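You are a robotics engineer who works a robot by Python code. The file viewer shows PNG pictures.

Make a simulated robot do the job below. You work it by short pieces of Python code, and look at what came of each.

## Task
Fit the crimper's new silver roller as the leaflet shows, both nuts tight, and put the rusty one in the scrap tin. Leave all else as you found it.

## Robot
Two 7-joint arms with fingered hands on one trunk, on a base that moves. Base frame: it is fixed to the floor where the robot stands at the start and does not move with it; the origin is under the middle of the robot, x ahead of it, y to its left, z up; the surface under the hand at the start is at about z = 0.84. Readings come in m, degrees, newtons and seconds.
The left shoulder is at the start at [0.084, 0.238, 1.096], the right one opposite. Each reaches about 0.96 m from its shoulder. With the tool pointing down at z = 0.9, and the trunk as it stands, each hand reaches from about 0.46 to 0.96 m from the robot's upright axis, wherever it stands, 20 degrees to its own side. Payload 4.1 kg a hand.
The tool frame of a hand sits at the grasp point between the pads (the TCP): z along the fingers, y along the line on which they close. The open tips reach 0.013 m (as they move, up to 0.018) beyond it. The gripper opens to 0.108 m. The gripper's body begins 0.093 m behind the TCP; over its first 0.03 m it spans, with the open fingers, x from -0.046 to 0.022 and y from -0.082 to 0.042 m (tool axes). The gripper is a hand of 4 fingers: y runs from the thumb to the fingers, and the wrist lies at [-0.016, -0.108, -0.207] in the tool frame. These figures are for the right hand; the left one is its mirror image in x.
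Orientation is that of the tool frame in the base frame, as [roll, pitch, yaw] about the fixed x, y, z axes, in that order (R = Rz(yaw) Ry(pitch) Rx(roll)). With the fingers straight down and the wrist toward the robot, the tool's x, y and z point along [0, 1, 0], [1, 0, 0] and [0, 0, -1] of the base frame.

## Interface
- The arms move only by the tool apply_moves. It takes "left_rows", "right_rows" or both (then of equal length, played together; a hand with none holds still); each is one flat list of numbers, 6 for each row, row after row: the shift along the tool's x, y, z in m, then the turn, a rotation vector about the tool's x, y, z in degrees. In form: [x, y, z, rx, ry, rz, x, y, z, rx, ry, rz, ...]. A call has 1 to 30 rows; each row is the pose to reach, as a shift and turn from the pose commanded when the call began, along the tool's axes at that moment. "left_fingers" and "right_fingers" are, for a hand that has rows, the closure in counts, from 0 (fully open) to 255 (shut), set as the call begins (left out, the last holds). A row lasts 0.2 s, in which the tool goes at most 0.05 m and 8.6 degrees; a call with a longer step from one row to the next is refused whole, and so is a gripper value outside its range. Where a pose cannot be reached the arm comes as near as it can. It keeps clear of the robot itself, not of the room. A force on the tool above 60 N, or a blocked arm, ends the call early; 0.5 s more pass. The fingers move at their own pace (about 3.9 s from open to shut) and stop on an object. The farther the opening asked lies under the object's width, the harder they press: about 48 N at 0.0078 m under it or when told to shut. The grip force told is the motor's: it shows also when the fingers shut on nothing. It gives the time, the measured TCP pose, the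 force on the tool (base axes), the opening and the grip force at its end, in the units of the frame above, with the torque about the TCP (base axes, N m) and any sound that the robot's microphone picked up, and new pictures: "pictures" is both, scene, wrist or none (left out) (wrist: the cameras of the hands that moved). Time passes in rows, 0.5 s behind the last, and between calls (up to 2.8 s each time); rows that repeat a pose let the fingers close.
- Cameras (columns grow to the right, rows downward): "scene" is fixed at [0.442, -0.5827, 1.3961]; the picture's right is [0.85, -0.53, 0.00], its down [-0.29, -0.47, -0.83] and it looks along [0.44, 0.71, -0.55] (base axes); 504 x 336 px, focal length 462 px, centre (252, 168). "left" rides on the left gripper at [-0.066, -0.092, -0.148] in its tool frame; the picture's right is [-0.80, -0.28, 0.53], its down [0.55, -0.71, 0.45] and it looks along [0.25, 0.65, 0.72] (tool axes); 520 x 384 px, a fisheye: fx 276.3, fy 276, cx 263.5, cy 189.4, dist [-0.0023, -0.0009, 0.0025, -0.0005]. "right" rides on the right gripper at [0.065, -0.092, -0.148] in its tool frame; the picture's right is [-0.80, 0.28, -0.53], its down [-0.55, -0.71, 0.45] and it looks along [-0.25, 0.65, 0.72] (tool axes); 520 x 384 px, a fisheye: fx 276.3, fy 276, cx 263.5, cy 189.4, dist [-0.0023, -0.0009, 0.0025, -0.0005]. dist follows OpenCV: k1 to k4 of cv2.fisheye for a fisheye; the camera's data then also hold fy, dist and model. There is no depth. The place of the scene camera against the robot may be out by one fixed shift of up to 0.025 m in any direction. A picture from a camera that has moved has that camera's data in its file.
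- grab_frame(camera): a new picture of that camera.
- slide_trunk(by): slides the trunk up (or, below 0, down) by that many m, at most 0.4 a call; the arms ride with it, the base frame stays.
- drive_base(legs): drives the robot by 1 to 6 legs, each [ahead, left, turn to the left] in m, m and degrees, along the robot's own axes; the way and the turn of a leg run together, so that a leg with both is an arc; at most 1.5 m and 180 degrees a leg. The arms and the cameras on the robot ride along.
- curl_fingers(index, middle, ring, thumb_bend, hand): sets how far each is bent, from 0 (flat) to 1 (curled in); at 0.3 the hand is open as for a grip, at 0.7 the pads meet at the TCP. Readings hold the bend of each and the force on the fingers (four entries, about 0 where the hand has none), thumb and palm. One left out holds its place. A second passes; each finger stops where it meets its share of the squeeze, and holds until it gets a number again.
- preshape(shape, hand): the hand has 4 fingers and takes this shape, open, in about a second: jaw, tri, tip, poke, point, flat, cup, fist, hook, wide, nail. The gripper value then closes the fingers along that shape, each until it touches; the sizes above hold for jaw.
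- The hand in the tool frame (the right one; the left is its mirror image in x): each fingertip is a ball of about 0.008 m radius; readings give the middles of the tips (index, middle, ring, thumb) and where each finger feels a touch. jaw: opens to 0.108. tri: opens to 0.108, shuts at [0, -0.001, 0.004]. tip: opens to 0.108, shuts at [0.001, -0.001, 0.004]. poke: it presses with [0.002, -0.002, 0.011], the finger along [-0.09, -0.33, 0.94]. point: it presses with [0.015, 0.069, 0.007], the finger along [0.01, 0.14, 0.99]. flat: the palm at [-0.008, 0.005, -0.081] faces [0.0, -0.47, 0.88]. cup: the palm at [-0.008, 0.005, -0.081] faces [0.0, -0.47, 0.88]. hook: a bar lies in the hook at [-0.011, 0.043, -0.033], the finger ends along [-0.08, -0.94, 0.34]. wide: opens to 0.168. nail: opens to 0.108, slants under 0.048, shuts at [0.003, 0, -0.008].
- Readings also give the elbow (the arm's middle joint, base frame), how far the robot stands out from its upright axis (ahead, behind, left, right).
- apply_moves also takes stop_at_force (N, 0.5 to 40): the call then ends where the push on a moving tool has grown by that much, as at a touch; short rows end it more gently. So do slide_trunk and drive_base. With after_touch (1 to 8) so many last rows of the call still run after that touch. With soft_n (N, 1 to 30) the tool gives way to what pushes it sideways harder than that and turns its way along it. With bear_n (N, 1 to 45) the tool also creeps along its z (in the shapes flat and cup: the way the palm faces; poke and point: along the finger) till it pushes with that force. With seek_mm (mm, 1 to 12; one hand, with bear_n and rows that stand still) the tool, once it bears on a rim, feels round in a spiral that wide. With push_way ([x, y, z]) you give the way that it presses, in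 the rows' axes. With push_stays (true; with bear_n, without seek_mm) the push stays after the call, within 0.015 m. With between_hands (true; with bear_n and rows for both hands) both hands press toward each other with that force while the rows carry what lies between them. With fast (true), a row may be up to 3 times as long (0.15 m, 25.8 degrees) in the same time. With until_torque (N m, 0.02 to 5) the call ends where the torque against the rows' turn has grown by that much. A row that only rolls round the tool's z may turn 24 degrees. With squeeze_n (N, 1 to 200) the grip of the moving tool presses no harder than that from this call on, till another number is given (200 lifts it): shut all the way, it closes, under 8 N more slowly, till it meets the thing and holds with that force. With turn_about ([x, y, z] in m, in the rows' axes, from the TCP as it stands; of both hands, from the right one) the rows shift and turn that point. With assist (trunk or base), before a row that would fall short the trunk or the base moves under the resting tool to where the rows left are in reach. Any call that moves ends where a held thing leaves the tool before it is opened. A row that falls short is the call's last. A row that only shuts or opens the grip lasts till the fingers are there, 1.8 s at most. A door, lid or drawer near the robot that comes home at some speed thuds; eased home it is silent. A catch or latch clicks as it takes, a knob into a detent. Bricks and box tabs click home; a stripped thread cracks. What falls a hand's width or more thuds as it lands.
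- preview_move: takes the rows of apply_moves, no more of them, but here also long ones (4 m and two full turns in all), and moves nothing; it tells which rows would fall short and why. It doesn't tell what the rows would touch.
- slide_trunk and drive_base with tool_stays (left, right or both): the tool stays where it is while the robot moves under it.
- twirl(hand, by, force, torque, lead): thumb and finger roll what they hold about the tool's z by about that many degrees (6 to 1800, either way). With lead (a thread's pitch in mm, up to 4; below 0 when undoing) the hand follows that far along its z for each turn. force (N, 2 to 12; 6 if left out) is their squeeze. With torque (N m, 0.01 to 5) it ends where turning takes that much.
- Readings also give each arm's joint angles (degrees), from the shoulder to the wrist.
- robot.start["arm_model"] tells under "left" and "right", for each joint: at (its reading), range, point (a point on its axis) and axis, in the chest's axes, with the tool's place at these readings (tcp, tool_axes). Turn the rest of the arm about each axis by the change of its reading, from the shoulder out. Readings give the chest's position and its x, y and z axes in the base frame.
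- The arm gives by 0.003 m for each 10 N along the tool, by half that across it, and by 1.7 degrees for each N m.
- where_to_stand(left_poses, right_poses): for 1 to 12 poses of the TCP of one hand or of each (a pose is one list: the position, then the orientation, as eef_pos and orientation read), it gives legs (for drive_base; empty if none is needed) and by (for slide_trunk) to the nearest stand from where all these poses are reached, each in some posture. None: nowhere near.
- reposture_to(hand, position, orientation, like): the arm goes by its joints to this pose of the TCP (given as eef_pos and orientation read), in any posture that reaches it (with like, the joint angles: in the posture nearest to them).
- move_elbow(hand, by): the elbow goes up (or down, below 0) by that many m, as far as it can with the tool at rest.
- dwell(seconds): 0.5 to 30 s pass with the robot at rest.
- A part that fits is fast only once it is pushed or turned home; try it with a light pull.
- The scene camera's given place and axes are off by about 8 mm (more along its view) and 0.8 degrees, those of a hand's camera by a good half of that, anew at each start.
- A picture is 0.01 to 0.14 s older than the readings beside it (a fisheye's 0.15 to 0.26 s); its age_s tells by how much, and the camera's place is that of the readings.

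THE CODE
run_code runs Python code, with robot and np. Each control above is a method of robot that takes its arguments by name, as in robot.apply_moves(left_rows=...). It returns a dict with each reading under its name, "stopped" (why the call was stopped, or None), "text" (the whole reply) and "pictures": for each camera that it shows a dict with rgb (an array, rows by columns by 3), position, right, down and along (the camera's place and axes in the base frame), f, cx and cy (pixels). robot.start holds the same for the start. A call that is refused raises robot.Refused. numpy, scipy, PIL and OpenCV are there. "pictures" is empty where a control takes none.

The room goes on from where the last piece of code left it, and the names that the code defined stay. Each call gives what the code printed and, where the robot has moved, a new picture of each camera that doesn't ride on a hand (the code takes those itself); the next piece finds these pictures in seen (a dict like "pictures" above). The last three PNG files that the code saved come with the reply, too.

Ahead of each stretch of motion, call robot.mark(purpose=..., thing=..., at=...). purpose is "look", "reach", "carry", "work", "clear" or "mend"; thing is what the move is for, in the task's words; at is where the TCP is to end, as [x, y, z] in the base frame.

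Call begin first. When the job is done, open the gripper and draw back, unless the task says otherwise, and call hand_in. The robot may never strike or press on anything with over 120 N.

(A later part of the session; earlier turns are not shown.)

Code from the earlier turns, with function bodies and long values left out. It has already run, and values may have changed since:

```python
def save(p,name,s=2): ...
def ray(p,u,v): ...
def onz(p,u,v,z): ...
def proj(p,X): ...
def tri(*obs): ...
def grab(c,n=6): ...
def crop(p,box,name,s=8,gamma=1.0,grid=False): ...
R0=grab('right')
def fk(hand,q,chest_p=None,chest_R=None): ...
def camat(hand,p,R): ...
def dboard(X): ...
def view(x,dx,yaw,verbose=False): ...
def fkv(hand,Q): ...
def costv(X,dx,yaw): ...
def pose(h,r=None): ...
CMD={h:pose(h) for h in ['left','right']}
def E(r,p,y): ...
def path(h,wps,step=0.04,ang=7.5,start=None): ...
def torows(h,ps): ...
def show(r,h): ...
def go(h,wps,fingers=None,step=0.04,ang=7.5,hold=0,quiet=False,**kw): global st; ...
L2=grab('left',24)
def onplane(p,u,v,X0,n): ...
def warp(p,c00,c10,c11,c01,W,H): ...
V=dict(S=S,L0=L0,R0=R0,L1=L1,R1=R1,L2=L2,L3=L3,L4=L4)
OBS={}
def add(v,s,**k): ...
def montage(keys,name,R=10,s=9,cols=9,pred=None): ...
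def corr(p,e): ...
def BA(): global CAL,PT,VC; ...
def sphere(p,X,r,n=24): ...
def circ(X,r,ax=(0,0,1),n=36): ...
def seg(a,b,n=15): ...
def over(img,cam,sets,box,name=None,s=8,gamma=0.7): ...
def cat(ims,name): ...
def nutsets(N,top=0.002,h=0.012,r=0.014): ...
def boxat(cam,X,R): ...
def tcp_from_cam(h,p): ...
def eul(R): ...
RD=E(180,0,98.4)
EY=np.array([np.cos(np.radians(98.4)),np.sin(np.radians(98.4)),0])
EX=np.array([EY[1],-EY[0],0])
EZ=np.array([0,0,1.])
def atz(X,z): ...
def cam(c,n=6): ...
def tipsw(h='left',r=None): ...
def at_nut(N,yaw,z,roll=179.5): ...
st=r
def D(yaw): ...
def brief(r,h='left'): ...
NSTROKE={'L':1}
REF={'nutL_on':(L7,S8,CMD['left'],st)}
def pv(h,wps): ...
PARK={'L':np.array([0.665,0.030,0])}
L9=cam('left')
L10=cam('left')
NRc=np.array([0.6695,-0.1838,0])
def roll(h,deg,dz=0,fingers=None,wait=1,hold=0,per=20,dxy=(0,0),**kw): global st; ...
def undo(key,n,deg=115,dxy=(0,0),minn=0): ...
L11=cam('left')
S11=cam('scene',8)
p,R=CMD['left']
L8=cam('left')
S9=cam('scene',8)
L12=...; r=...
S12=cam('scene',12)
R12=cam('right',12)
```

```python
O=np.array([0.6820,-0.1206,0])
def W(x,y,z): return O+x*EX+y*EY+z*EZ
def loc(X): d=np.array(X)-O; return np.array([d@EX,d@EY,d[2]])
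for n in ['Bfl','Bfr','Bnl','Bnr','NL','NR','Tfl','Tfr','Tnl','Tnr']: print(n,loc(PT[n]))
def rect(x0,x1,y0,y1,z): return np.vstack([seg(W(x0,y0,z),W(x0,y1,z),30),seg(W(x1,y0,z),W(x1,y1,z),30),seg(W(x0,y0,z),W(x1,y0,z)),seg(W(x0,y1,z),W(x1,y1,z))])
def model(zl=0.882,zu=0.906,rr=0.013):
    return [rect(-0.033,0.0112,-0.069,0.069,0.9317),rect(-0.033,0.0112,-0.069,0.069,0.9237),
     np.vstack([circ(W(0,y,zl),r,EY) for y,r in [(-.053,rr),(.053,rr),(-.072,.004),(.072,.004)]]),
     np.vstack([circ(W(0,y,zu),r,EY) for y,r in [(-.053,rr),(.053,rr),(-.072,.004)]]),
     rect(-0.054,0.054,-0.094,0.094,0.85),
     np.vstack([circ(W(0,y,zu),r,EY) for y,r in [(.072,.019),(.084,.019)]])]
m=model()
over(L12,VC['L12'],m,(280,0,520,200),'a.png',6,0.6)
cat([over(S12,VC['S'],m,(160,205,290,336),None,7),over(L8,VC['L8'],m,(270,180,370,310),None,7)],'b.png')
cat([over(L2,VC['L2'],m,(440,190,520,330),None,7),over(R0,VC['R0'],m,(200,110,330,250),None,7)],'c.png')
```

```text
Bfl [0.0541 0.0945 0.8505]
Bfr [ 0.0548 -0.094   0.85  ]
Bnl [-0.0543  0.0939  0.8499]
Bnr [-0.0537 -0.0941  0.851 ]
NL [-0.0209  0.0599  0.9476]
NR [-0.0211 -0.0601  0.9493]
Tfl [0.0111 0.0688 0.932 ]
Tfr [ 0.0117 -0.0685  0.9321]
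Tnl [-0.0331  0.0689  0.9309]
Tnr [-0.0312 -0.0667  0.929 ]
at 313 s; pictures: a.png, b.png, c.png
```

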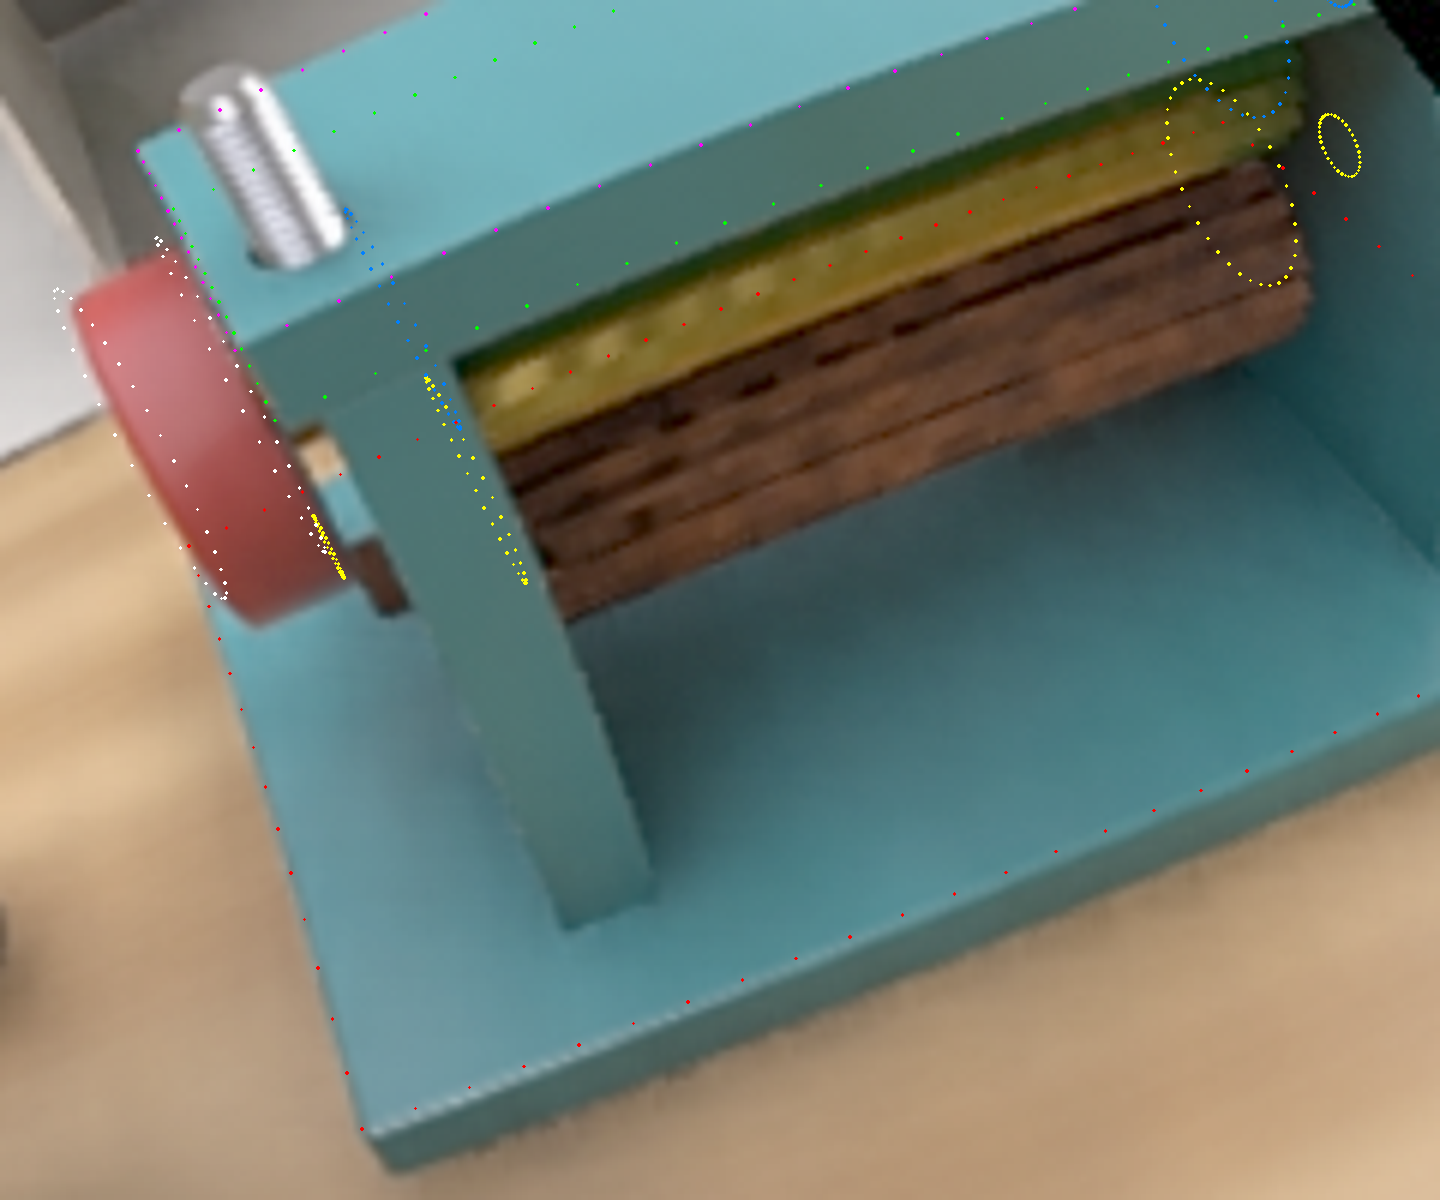

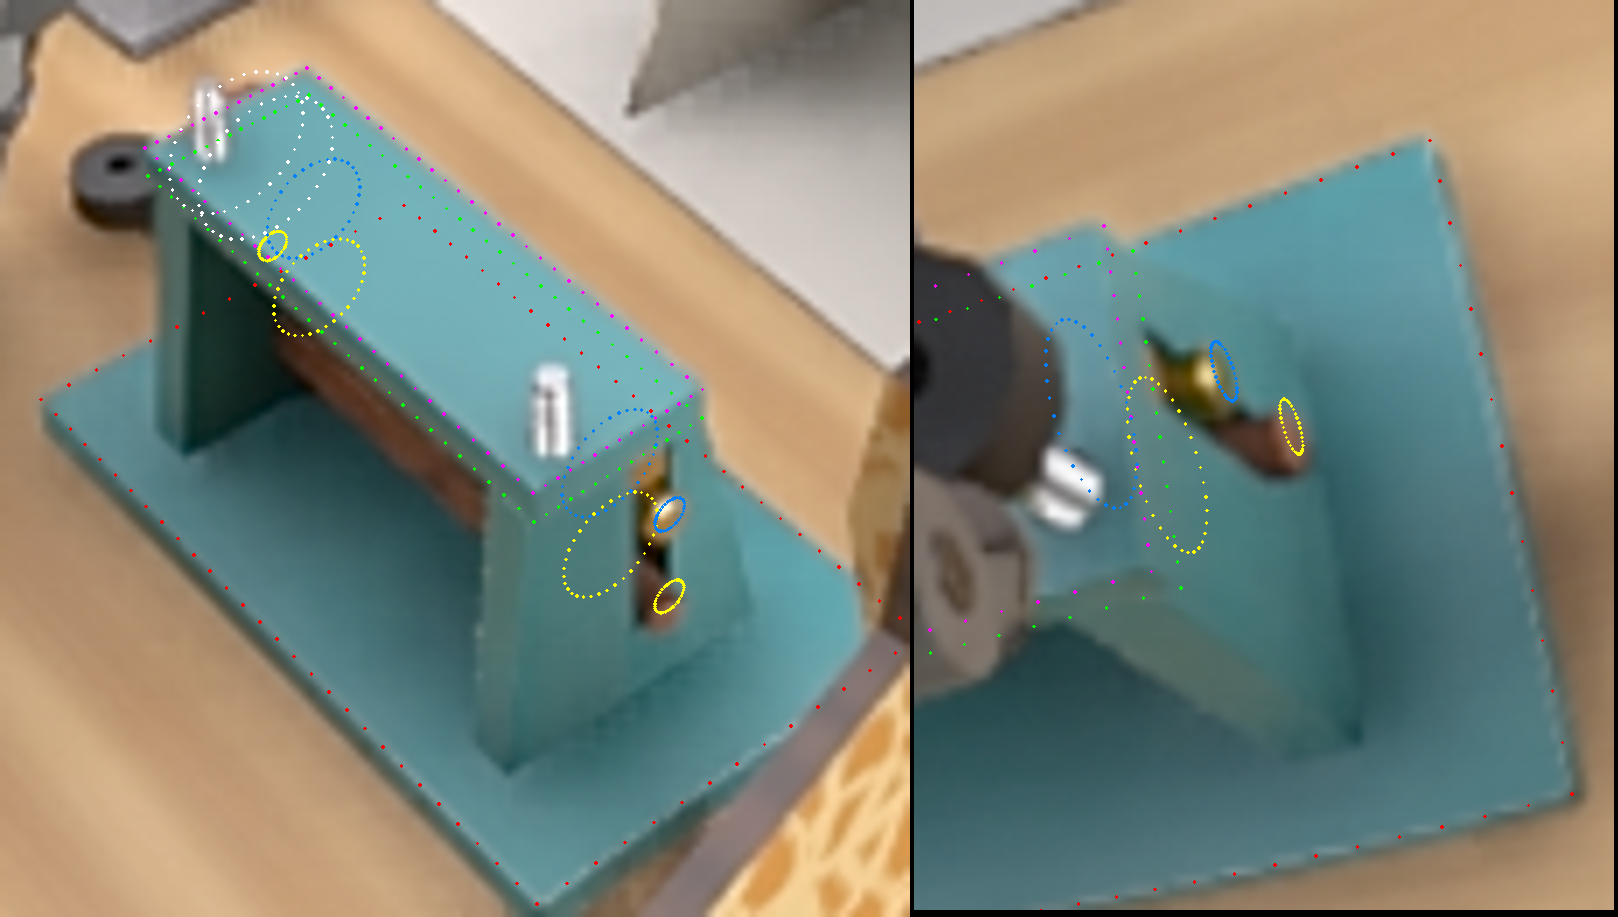

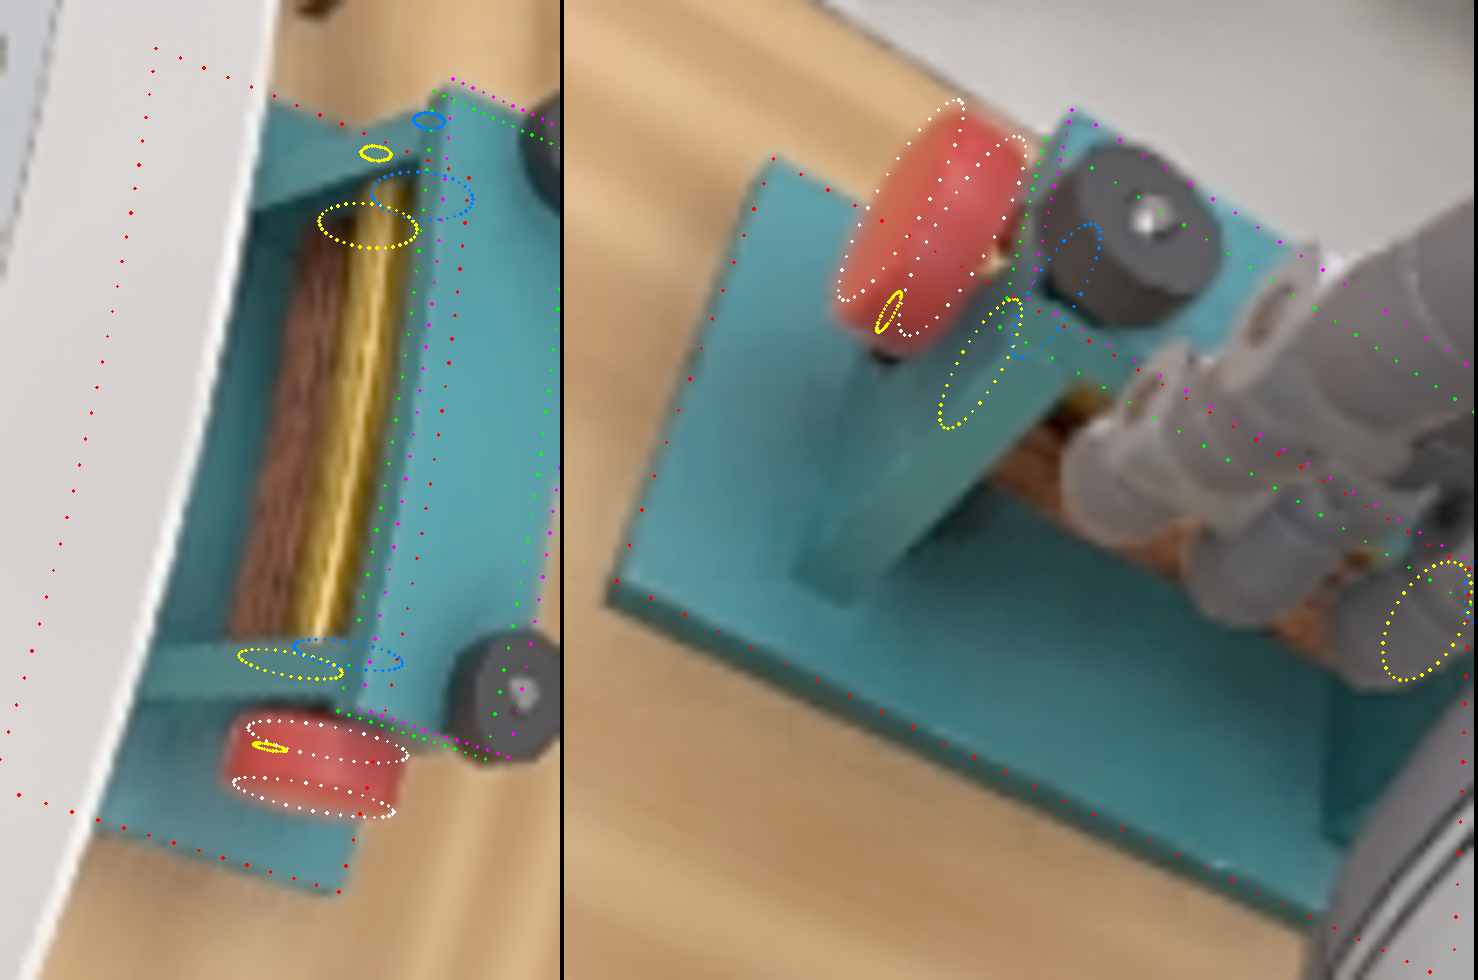

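```python
def go2(lw,rw,lf=None,rf=None,ldelay=0,rdelay=0,step=0.04,ang=7.5,**kw):
    global st
    pl=[CMD['left']]*ldelay+path('left',lw,step,ang); pr=[CMD['right']]*rdelay+path('right',rw,step,ang)
    n=max(len(pl),len(pr)); pl+=[pl[-1]]*(n-len(pl)); pr+=[pr[-1]]*(n-len(pr))
    a=dict(left_rows=torows('left',pl),right_rows=torows('right',pr))
    t=robot.preview_move(**a)['text']
    if not t.startswith('every'): print(t); return None
    if lf is not None: a['left_fingers']=lf
    if rf is not None: a['right_fingers']=rf
    r=robot.apply_moves(**a,**kw); st=r
    for h,q in (('left',pl),('right',pr)):
        CMD[h]=pose(h,r) if r['stopped'] else q[-1]; show(r,h)
    return r
pR,RR=tcp_from_cam('right',R12['raw']); print(pR,eul(RR),st['right_eef_pos'],st['right_orientation'])
CMD['right']=(np.array([0.4538,-0.3265,1.223]),E(-179.93,0.22,59.97))
CMD['left']=(np.array([0.590,0.020,0.854]),D(113))
robot.mark(purpose='clear',thing='right nut',at=[0.62,0.15,0.99])
r=roll('left',0,fingers=160,wait=0)
robot.mark(purpose='reach',thing='top bar of the crimper',at=list(W(-0.011,0,0.9315)))
r=robot.preshape(shape='tri',hand='right')
r=go2([([0.59,0.03,0.90],D(110),0.025),([0.62,0.15,0.99],D(70))],[([0.58,-0.135,1.09],D(90)),(W(-0.011,0,0.985),RD,0.03)],lf=120,rf=104,rdelay=1)
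print(r['right_fingertips'])
R13=cam('right',8); L13=cam('left',8); S13=cam('scene',4); print(tcp_from_cam('right',R13['raw'])[0],CMD['right'][0])
m=model(0.877,0.903,0.014)
over(R13,R13,m,(120,120,380,330),'a.png',5); over(L13,L13,m,(300,0,520,200),'b.png',5)
```

```text
[ 0.4538 -0.3274  1.2223] [-179.93    0.15   59.93] [0.4535, -0.3274, 1.2216] [-179.9, 0.2, 60.0]
t 318.9 stop None pos [0.6221, 0.1499, 0.991] [180.0, 0.0, 70.0] F [-0.6, 0.1, 0.7] T [0.0, -0.02, 0.0] w 0.0567 g 0.0 ff [0.1, 0.0, 0.0, 0.1, 0.1, 0.0] q [44.9, 101.7, -98.0, 138.5, -0.2, -46.3, 109.1] elb [0.4608, 0.4658, 1.4063]
  >> ["left joints allow a turn about the tool's z of: [360.0, -80.0]", "right joints allow a turn about the tool's z of: [80.0, -20.0]"]
t 318.9 stop None pos [0.6732, -0.1229, 0.9856] [-180.0, -0.2, 98.0] F [0.1, 0.1, -0.4] T [0.01, 0.0, -0.03] w 0.064 g 0.2 ff [0.1, 0.1, 0.1, 0.1, 0.0, 0.0] q [75.9, 11.3, -72.7, 71.0, -129.0, 56.4, -137.1] elb [0.3417, -0.3965, 1.2547]
  >> ["left joints allow a turn about the tool's z of: [360.0, -80.0]", "right joints allow a turn about the tool's z of: [80.0, -20.0]"]
[[0.0093, 0.04, 0.0039], [-0.0102, 0.0396, 0.005], [-0.0276, -0.0077, -0.0602], [-0.0044, -0.0404, 0.0023]]
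[ 0.6727 -0.1233  0.9844] [ 0.6711 -0.1222  0.985 ]
at 319 s; pictures: scene, a.png, b.png
```

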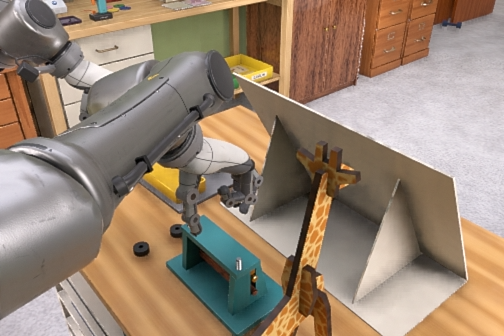

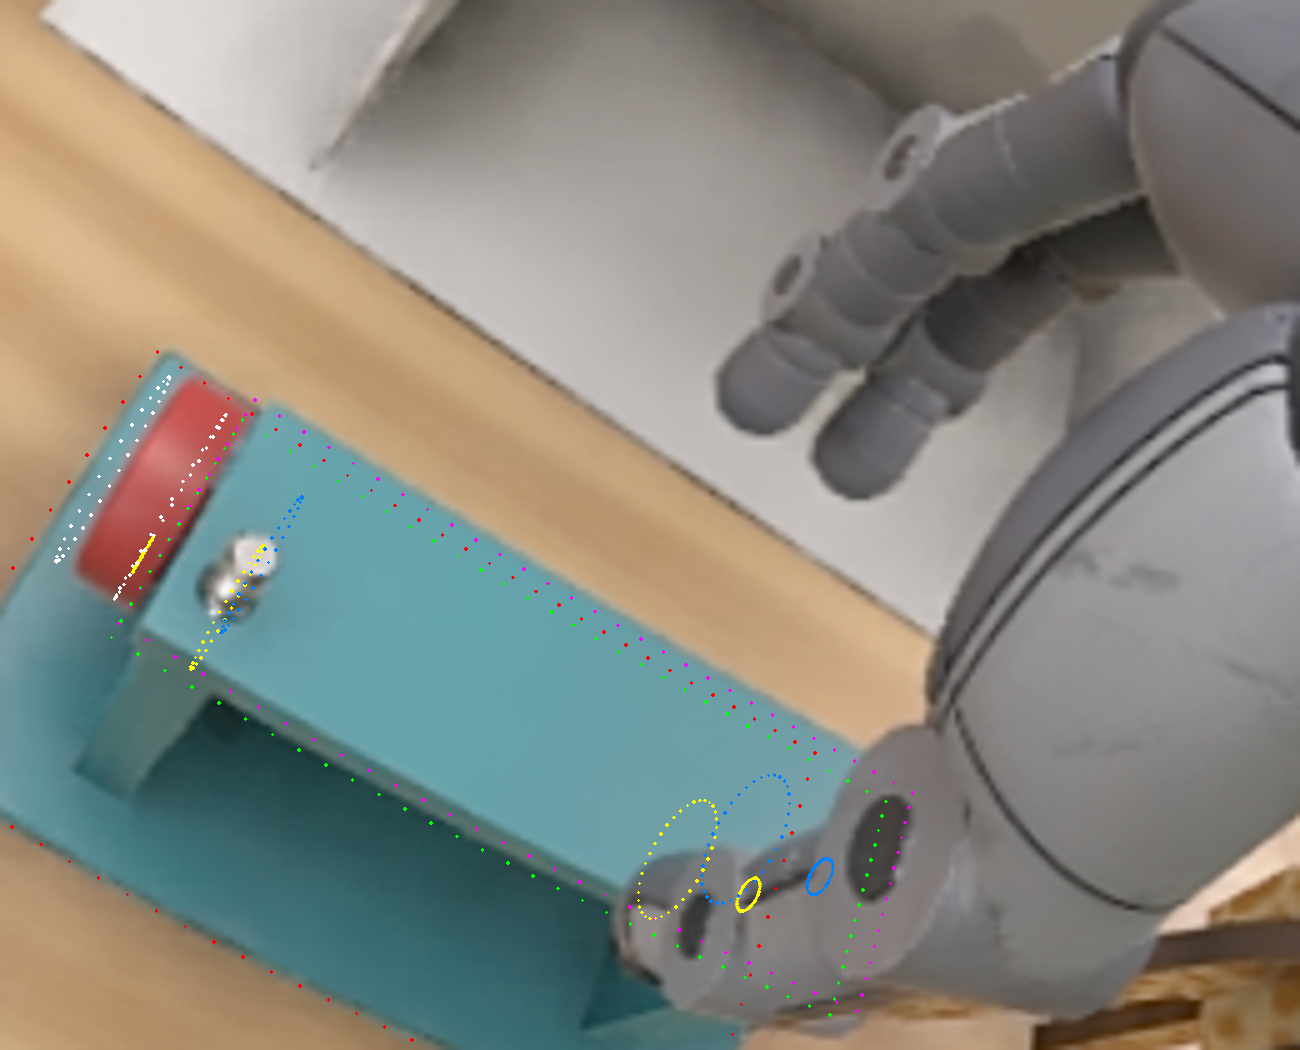

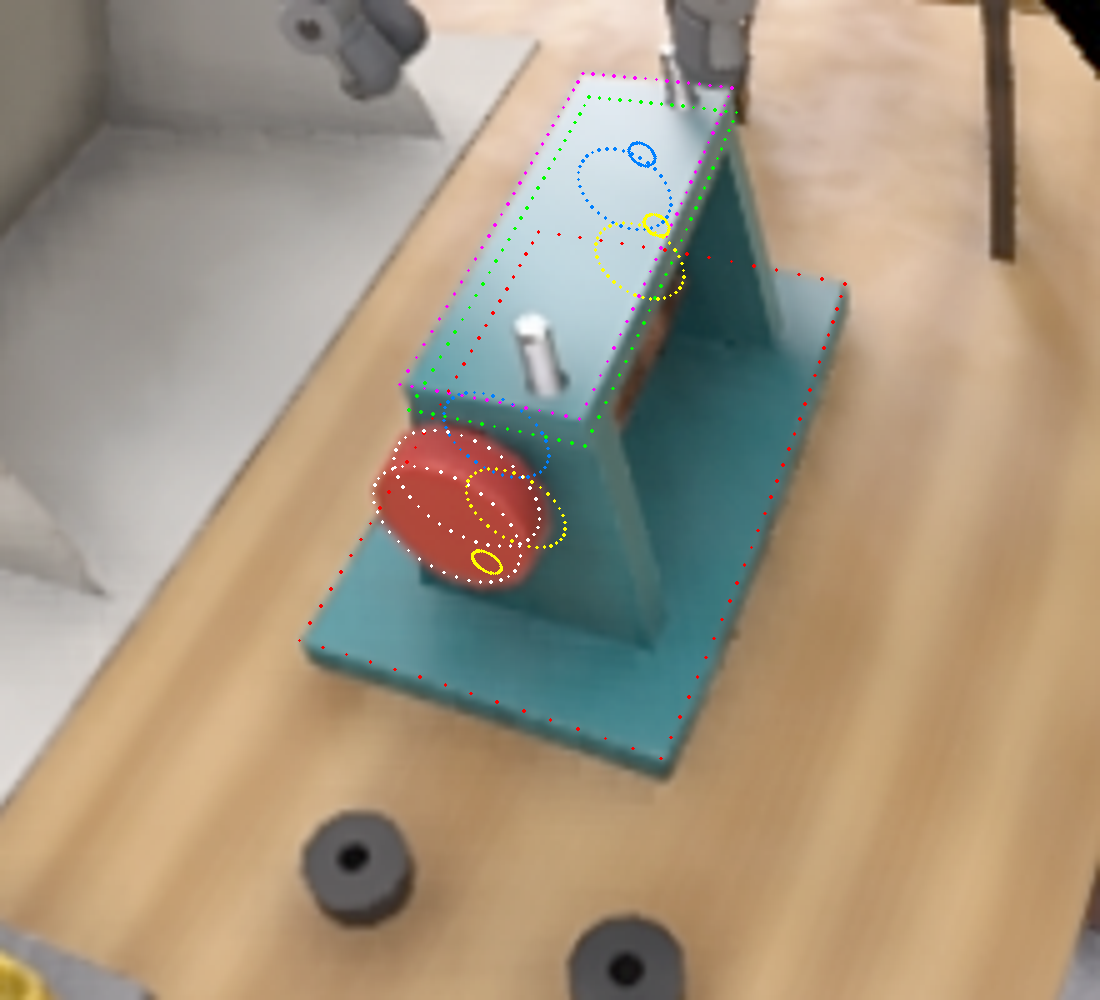

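```python
CMD['right']=(np.array([0.6727,-0.1231,0.985]),E(180,-0.15,98.05))
PB=W(-0.011,0.001,0.9313)
r=go('right',[(W(-0.011,0.001,0.95),RD,0.02),(PB,RD,0.01)],fingers=120)
r=roll('right',0,fingers=255,wait=1,hold=2,squeeze_n=12); brief(r,'right'); print(r['right_fingertips'])
R14=cam('right',8); L14=cam('left',8); S14=cam('scene',8); print(tcp_from_cam('right',R14['raw'])[0],CMD['right'][0])
over(R14,R14,[],(120,100,380,310),'a.png',5); cat([over(L14,L14,[],(360,0,480,130),None,7),over(S14,S14,[],(165,190,275,300),None,8)],'b.png')
```

```text
t 320.3 stop None pos [0.6712, -0.1209, 0.9315] [179.9, 0.1, 98.6] F [0.2, -0.8, -0.1] T [0.0, 0.02, 0.04] w 0.056 g 0.0 ff [0.1, 0.0, 0.1, 0.1, 0.0, 0.1] q [71.6, 8.8, -74.6, 66.9, -132.8, 52.2, -138.0] elb [0.3363, -0.3847, 1.2217]
  >> ["right joints allow a turn about the tool's z of: [70.0, -20.0]"]
322.6 None [0.6714, -0.121, 0.9316] [179.9, 0.1, 98.6] F [0.98, -0.05, 0.01] T [-0.02, 0.03, 0.03] w 0.0405 ff [6.0, 5.9, 0.1, 10.5] touch [[0.0095, 0.0223, 0.0044], [-0.0086, 0.0228, 0.0043], [-0.0015, -0.0216, 0.0026]]
[[0.0095, 0.0282, 0.0034], [-0.0086, 0.0283, 0.0041], [-0.0269, -0.0054, -0.0713], [-0.0019, -0.0283, 0.0026]]
[ 0.6708 -0.1217  0.9314] [ 0.671  -0.1212  0.9313]
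at 323 s; pictures: scene, a.png, b.png
```

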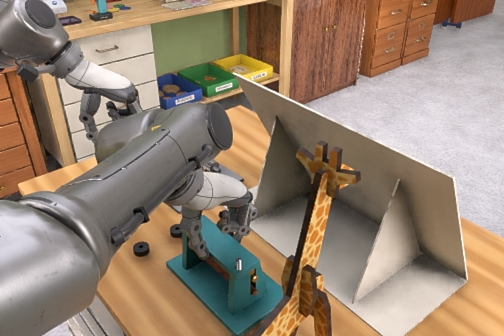

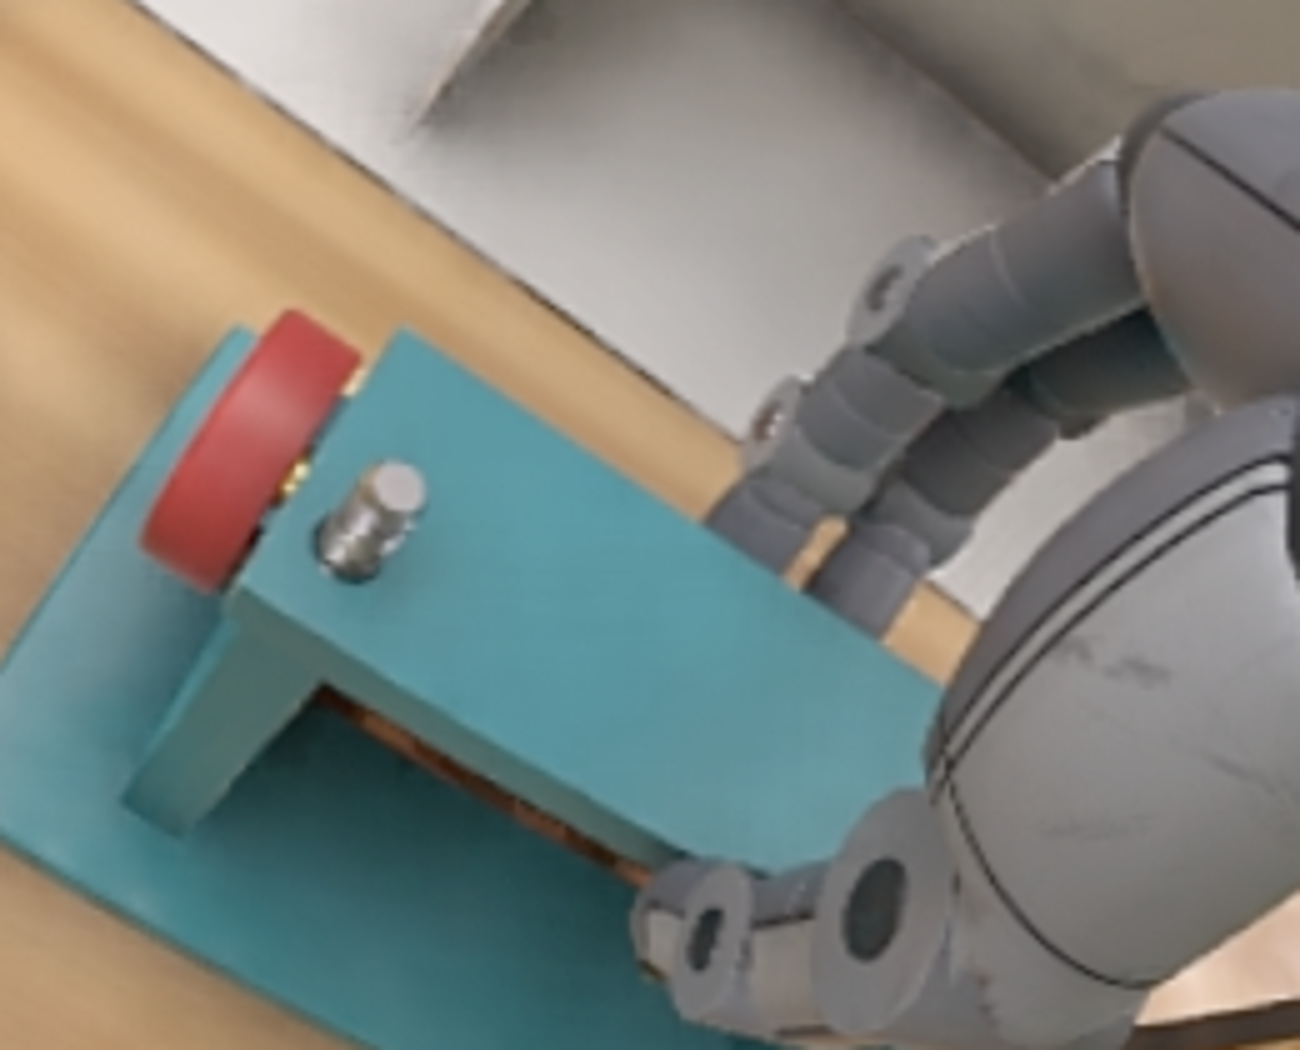

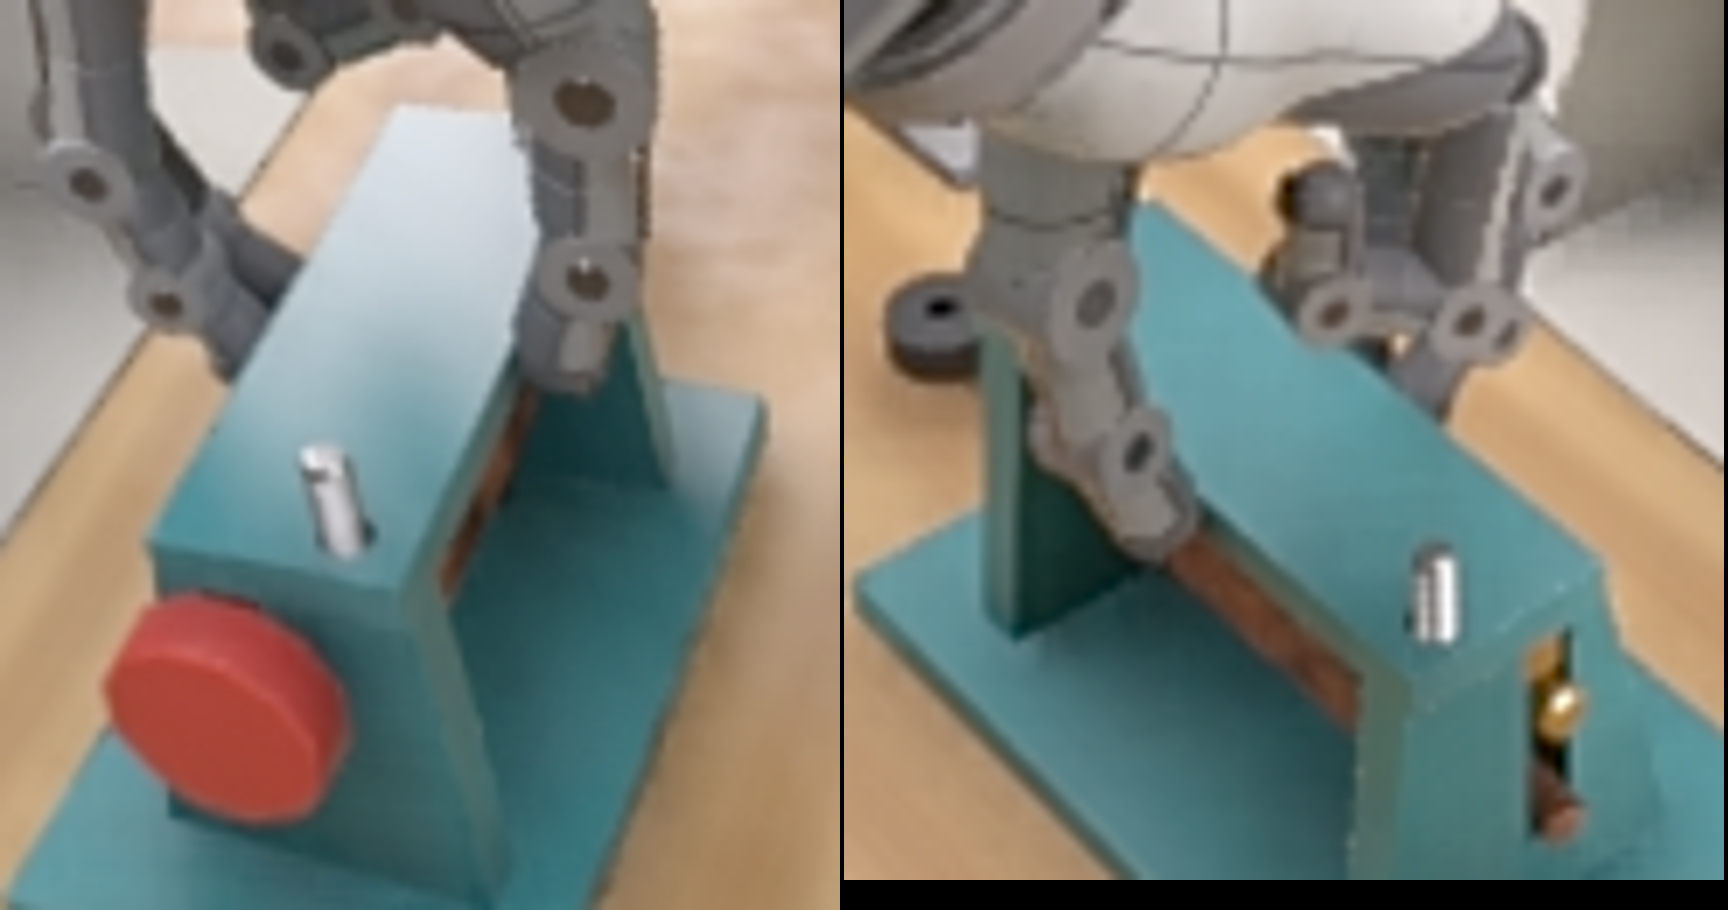

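```python
REF['bar_on']=(R14,L14,S14,CMD['right'],st)
robot.mark(purpose='carry',thing='top bar of the crimper',at=[0.47,-0.33,1.05])
r=go('right',[(PB+[0,0,0.030],RD)],step=0.004,stop_at_force=6); brief(r,'right')
R15=cam('right',8); L15=cam('left',8); S15=cam('scene',8); REF['bar_up']=(R15,L15,S15,CMD['right'],st)
over(R15,R15,[],(120,100,380,310),'a.png',5); cat([over(L15,L15,[],(360,0,480,130),None,7),over(S15,S15,[],(165,190,275,300),None,8)],'b.png')
```

```text
t 324.7 stop None pos [0.6698, -0.1206, 0.9628] [179.9, 0.1, 98.5] F [-0.6, -0.2, -2.2] T [0.0, 0.04, -0.01] w 0.0396 g 12.1 ff [5.5, 5.6, 0.0, 0.0, 11.0, 0.1] q [74.0, 10.2, -73.7, 69.8, -131.0, 54.7, -137.2] elb [0.3399, -0.3929, 1.2386]
  >> ["right joints allow a turn about the tool's z of: [80.0, -20.0]"]
324.7 None [0.6698, -0.1206, 0.9628] [179.9, 0.1, 98.5] F [-0.6, -0.2, -2.2] T [0.0, 0.04, -0.01] w 0.0396 ff [5.5, 5.6, 0.0, 11.0] touch [[0.009, 0.0232, 0.0043], [-0.0083, 0.0227, 0.0033], [-0.0019, -0.0221, 0.0023]]
at 325 s; pictures: scene, a.png, b.png
```

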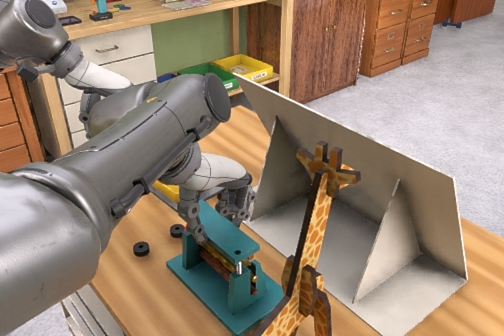

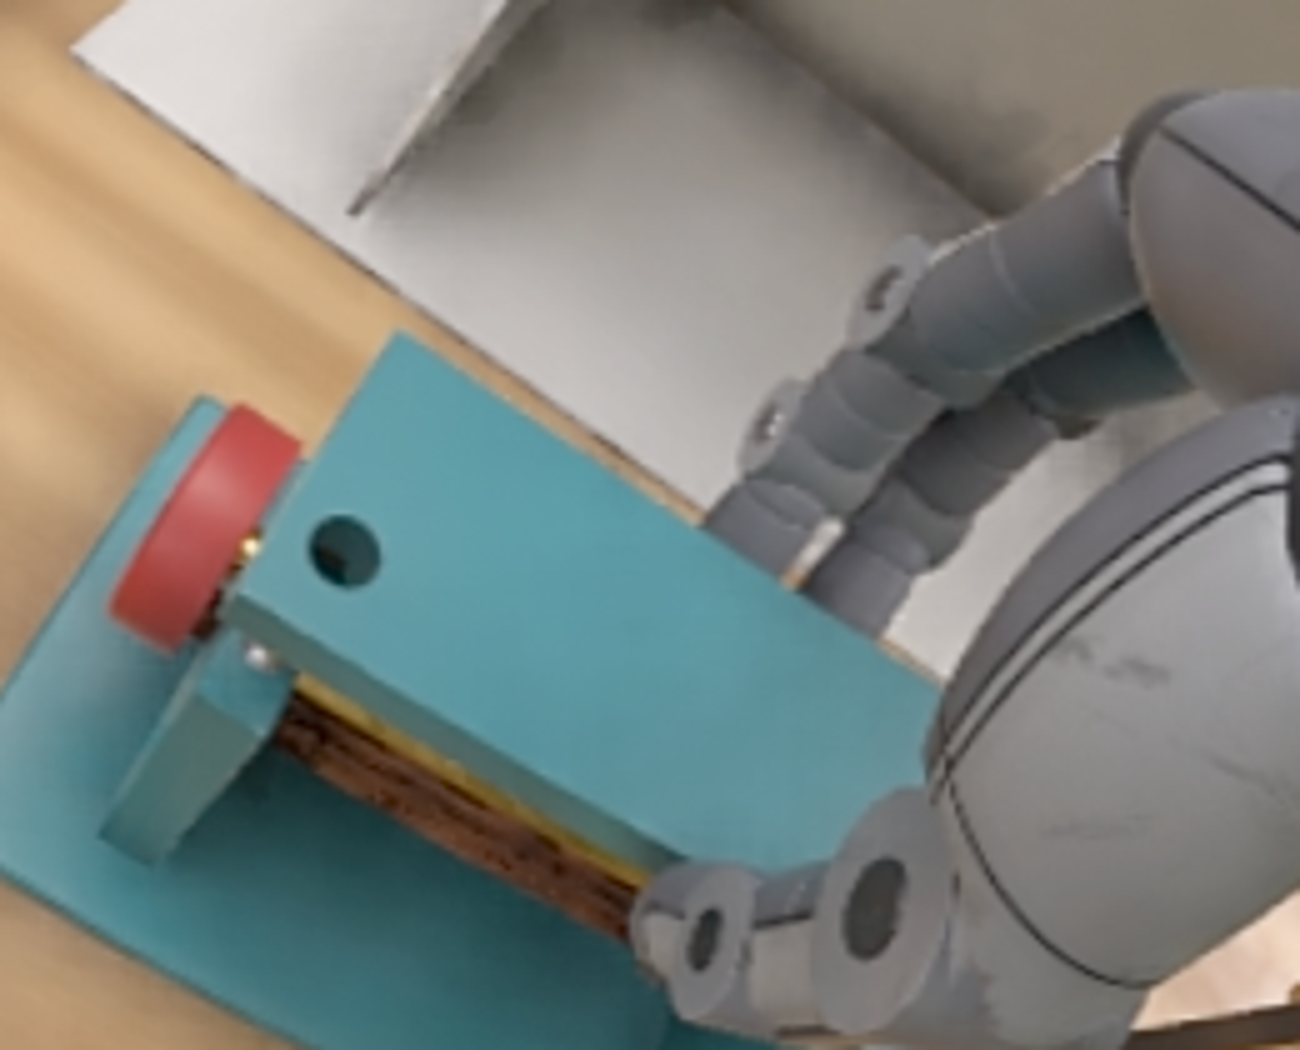

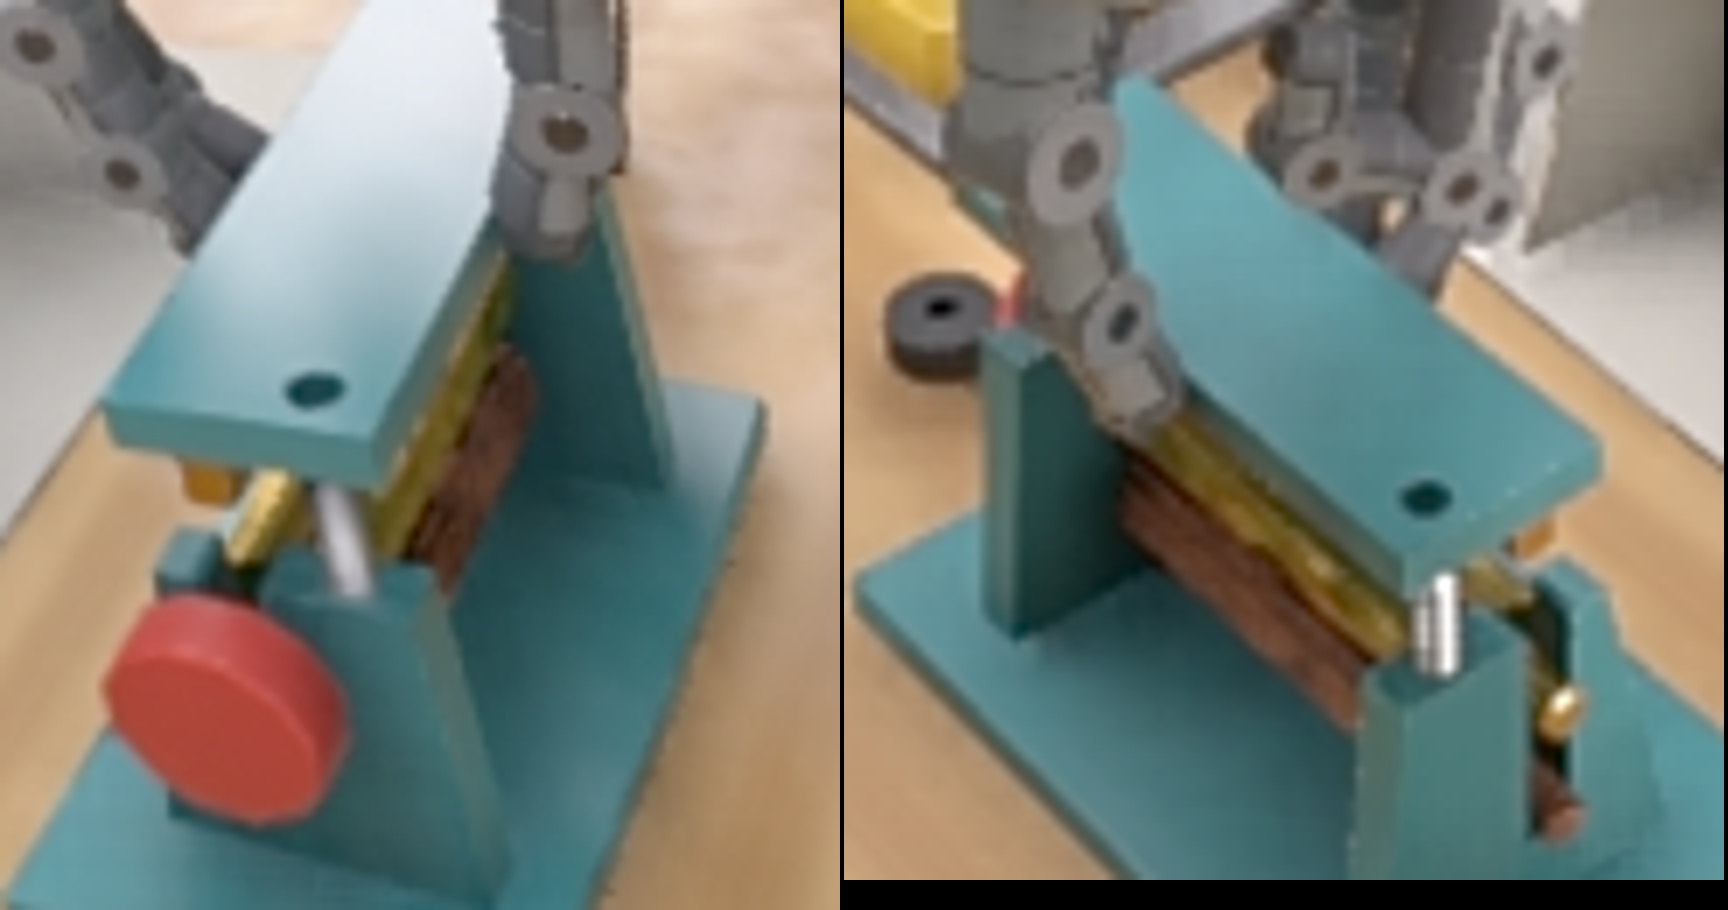

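```python
WAIT=(np.array([0.42,-0.33,1.0]),D(80))
robot.mark(purpose='carry',thing='top bar of the crimper',at=list(WAIT[0]))
wps=[(PB+[-0.003,0,0.065],RD,0.02),([0.56,-0.17,1.03],D(94)),WAIT]
if pv('right',wps):
    r=go('right',wps,step=0.035); brief(r,'right')
    L16=cam('left',8); S16=cam('scene',12); R16=cam('right',8)
    robot.mark(purpose='reach',thing='brass roller',at=list(W(0,0.004,0.906)))
    r=robot.preshape(shape='tri',hand='left')
    wps=[([0.66,0.0,1.01],D(88)),(W(0,0.004,0.975),RD)]
    if pv('left',wps+[(W(0,0.004,0.88),RD)]):
        r=go('left',wps,fingers=130); print(r['left_fingertips'])
L17=cam('left',10); print(tcp_from_cam('left',L17['raw'])[0],CMD['left'][0])
over(L17,L17,m[2:],(240,130,480,340),'a.png',6); cat([over(L16,L16,m[2:],(360,0,480,130),None,7),over(S16,S16,m[2:],(175,205,285,315),None,8)],'b.png'); save(R16,'r.png')
```

```text
t 327.8 stop None pos [0.4182, -0.3302, 1.0013] [179.6, -0.2, 80.4] F [-0.1, -0.4, -1.7] T [0.01, -0.05, 0.04] w 0.0396 g 12.4 ff [5.1, 5.8, 0.0, 0.0, 11.0, 0.0] q [63.0, 54.7, -72.3, 126.5, -140.4, 70.4, -109.0] elb [0.1303, -0.605, 1.2785]
  >> ["right joints allow a turn about the tool's z of: [310.0, -40.0]"]
327.8 None [0.4182, -0.3302, 1.0013] [179.6, -0.2, 80.4] F [-0.1, -0.4, -1.7] T [0.01, -0.05, 0.04] w 0.0396 ff [5.1, 5.8, 0.0, 11.0] touch [[0.0095, 0.0217, 0.0035], [-0.0089, 0.0231, 0.004], [-0.0016, -0.0223, 0.0031]]
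t 330.8 stop None pos [0.6832, -0.118, 0.9761] [180.0, -0.1, 98.3] F [0.1, -0.3, -0.4] T [0.01, -0.01, 0.04] w 0.0533 g 0.0 ff [0.0, 0.0, 0.0, 0.0, 0.0, 0.0] q [66.1, 53.9, -90.9, 118.7, 36.8, -90.2, 126.8] elb [0.6105, 0.2139, 1.2823]
  >> ["left joints allow a turn about the tool's z of: [110.0, -60.0]"]
[[-0.0084, 0.0339, 0.0044], [0.0087, 0.0338, 0.0038], [0.0268, -0.0079, -0.0588], [0.0034, -0.0338, 0.0027]]
[ 0.6801 -0.1181  0.9756] [ 0.6814 -0.1166  0.975 ]
at 331 s; pictures: scene, a.png, b.png, r.png
```

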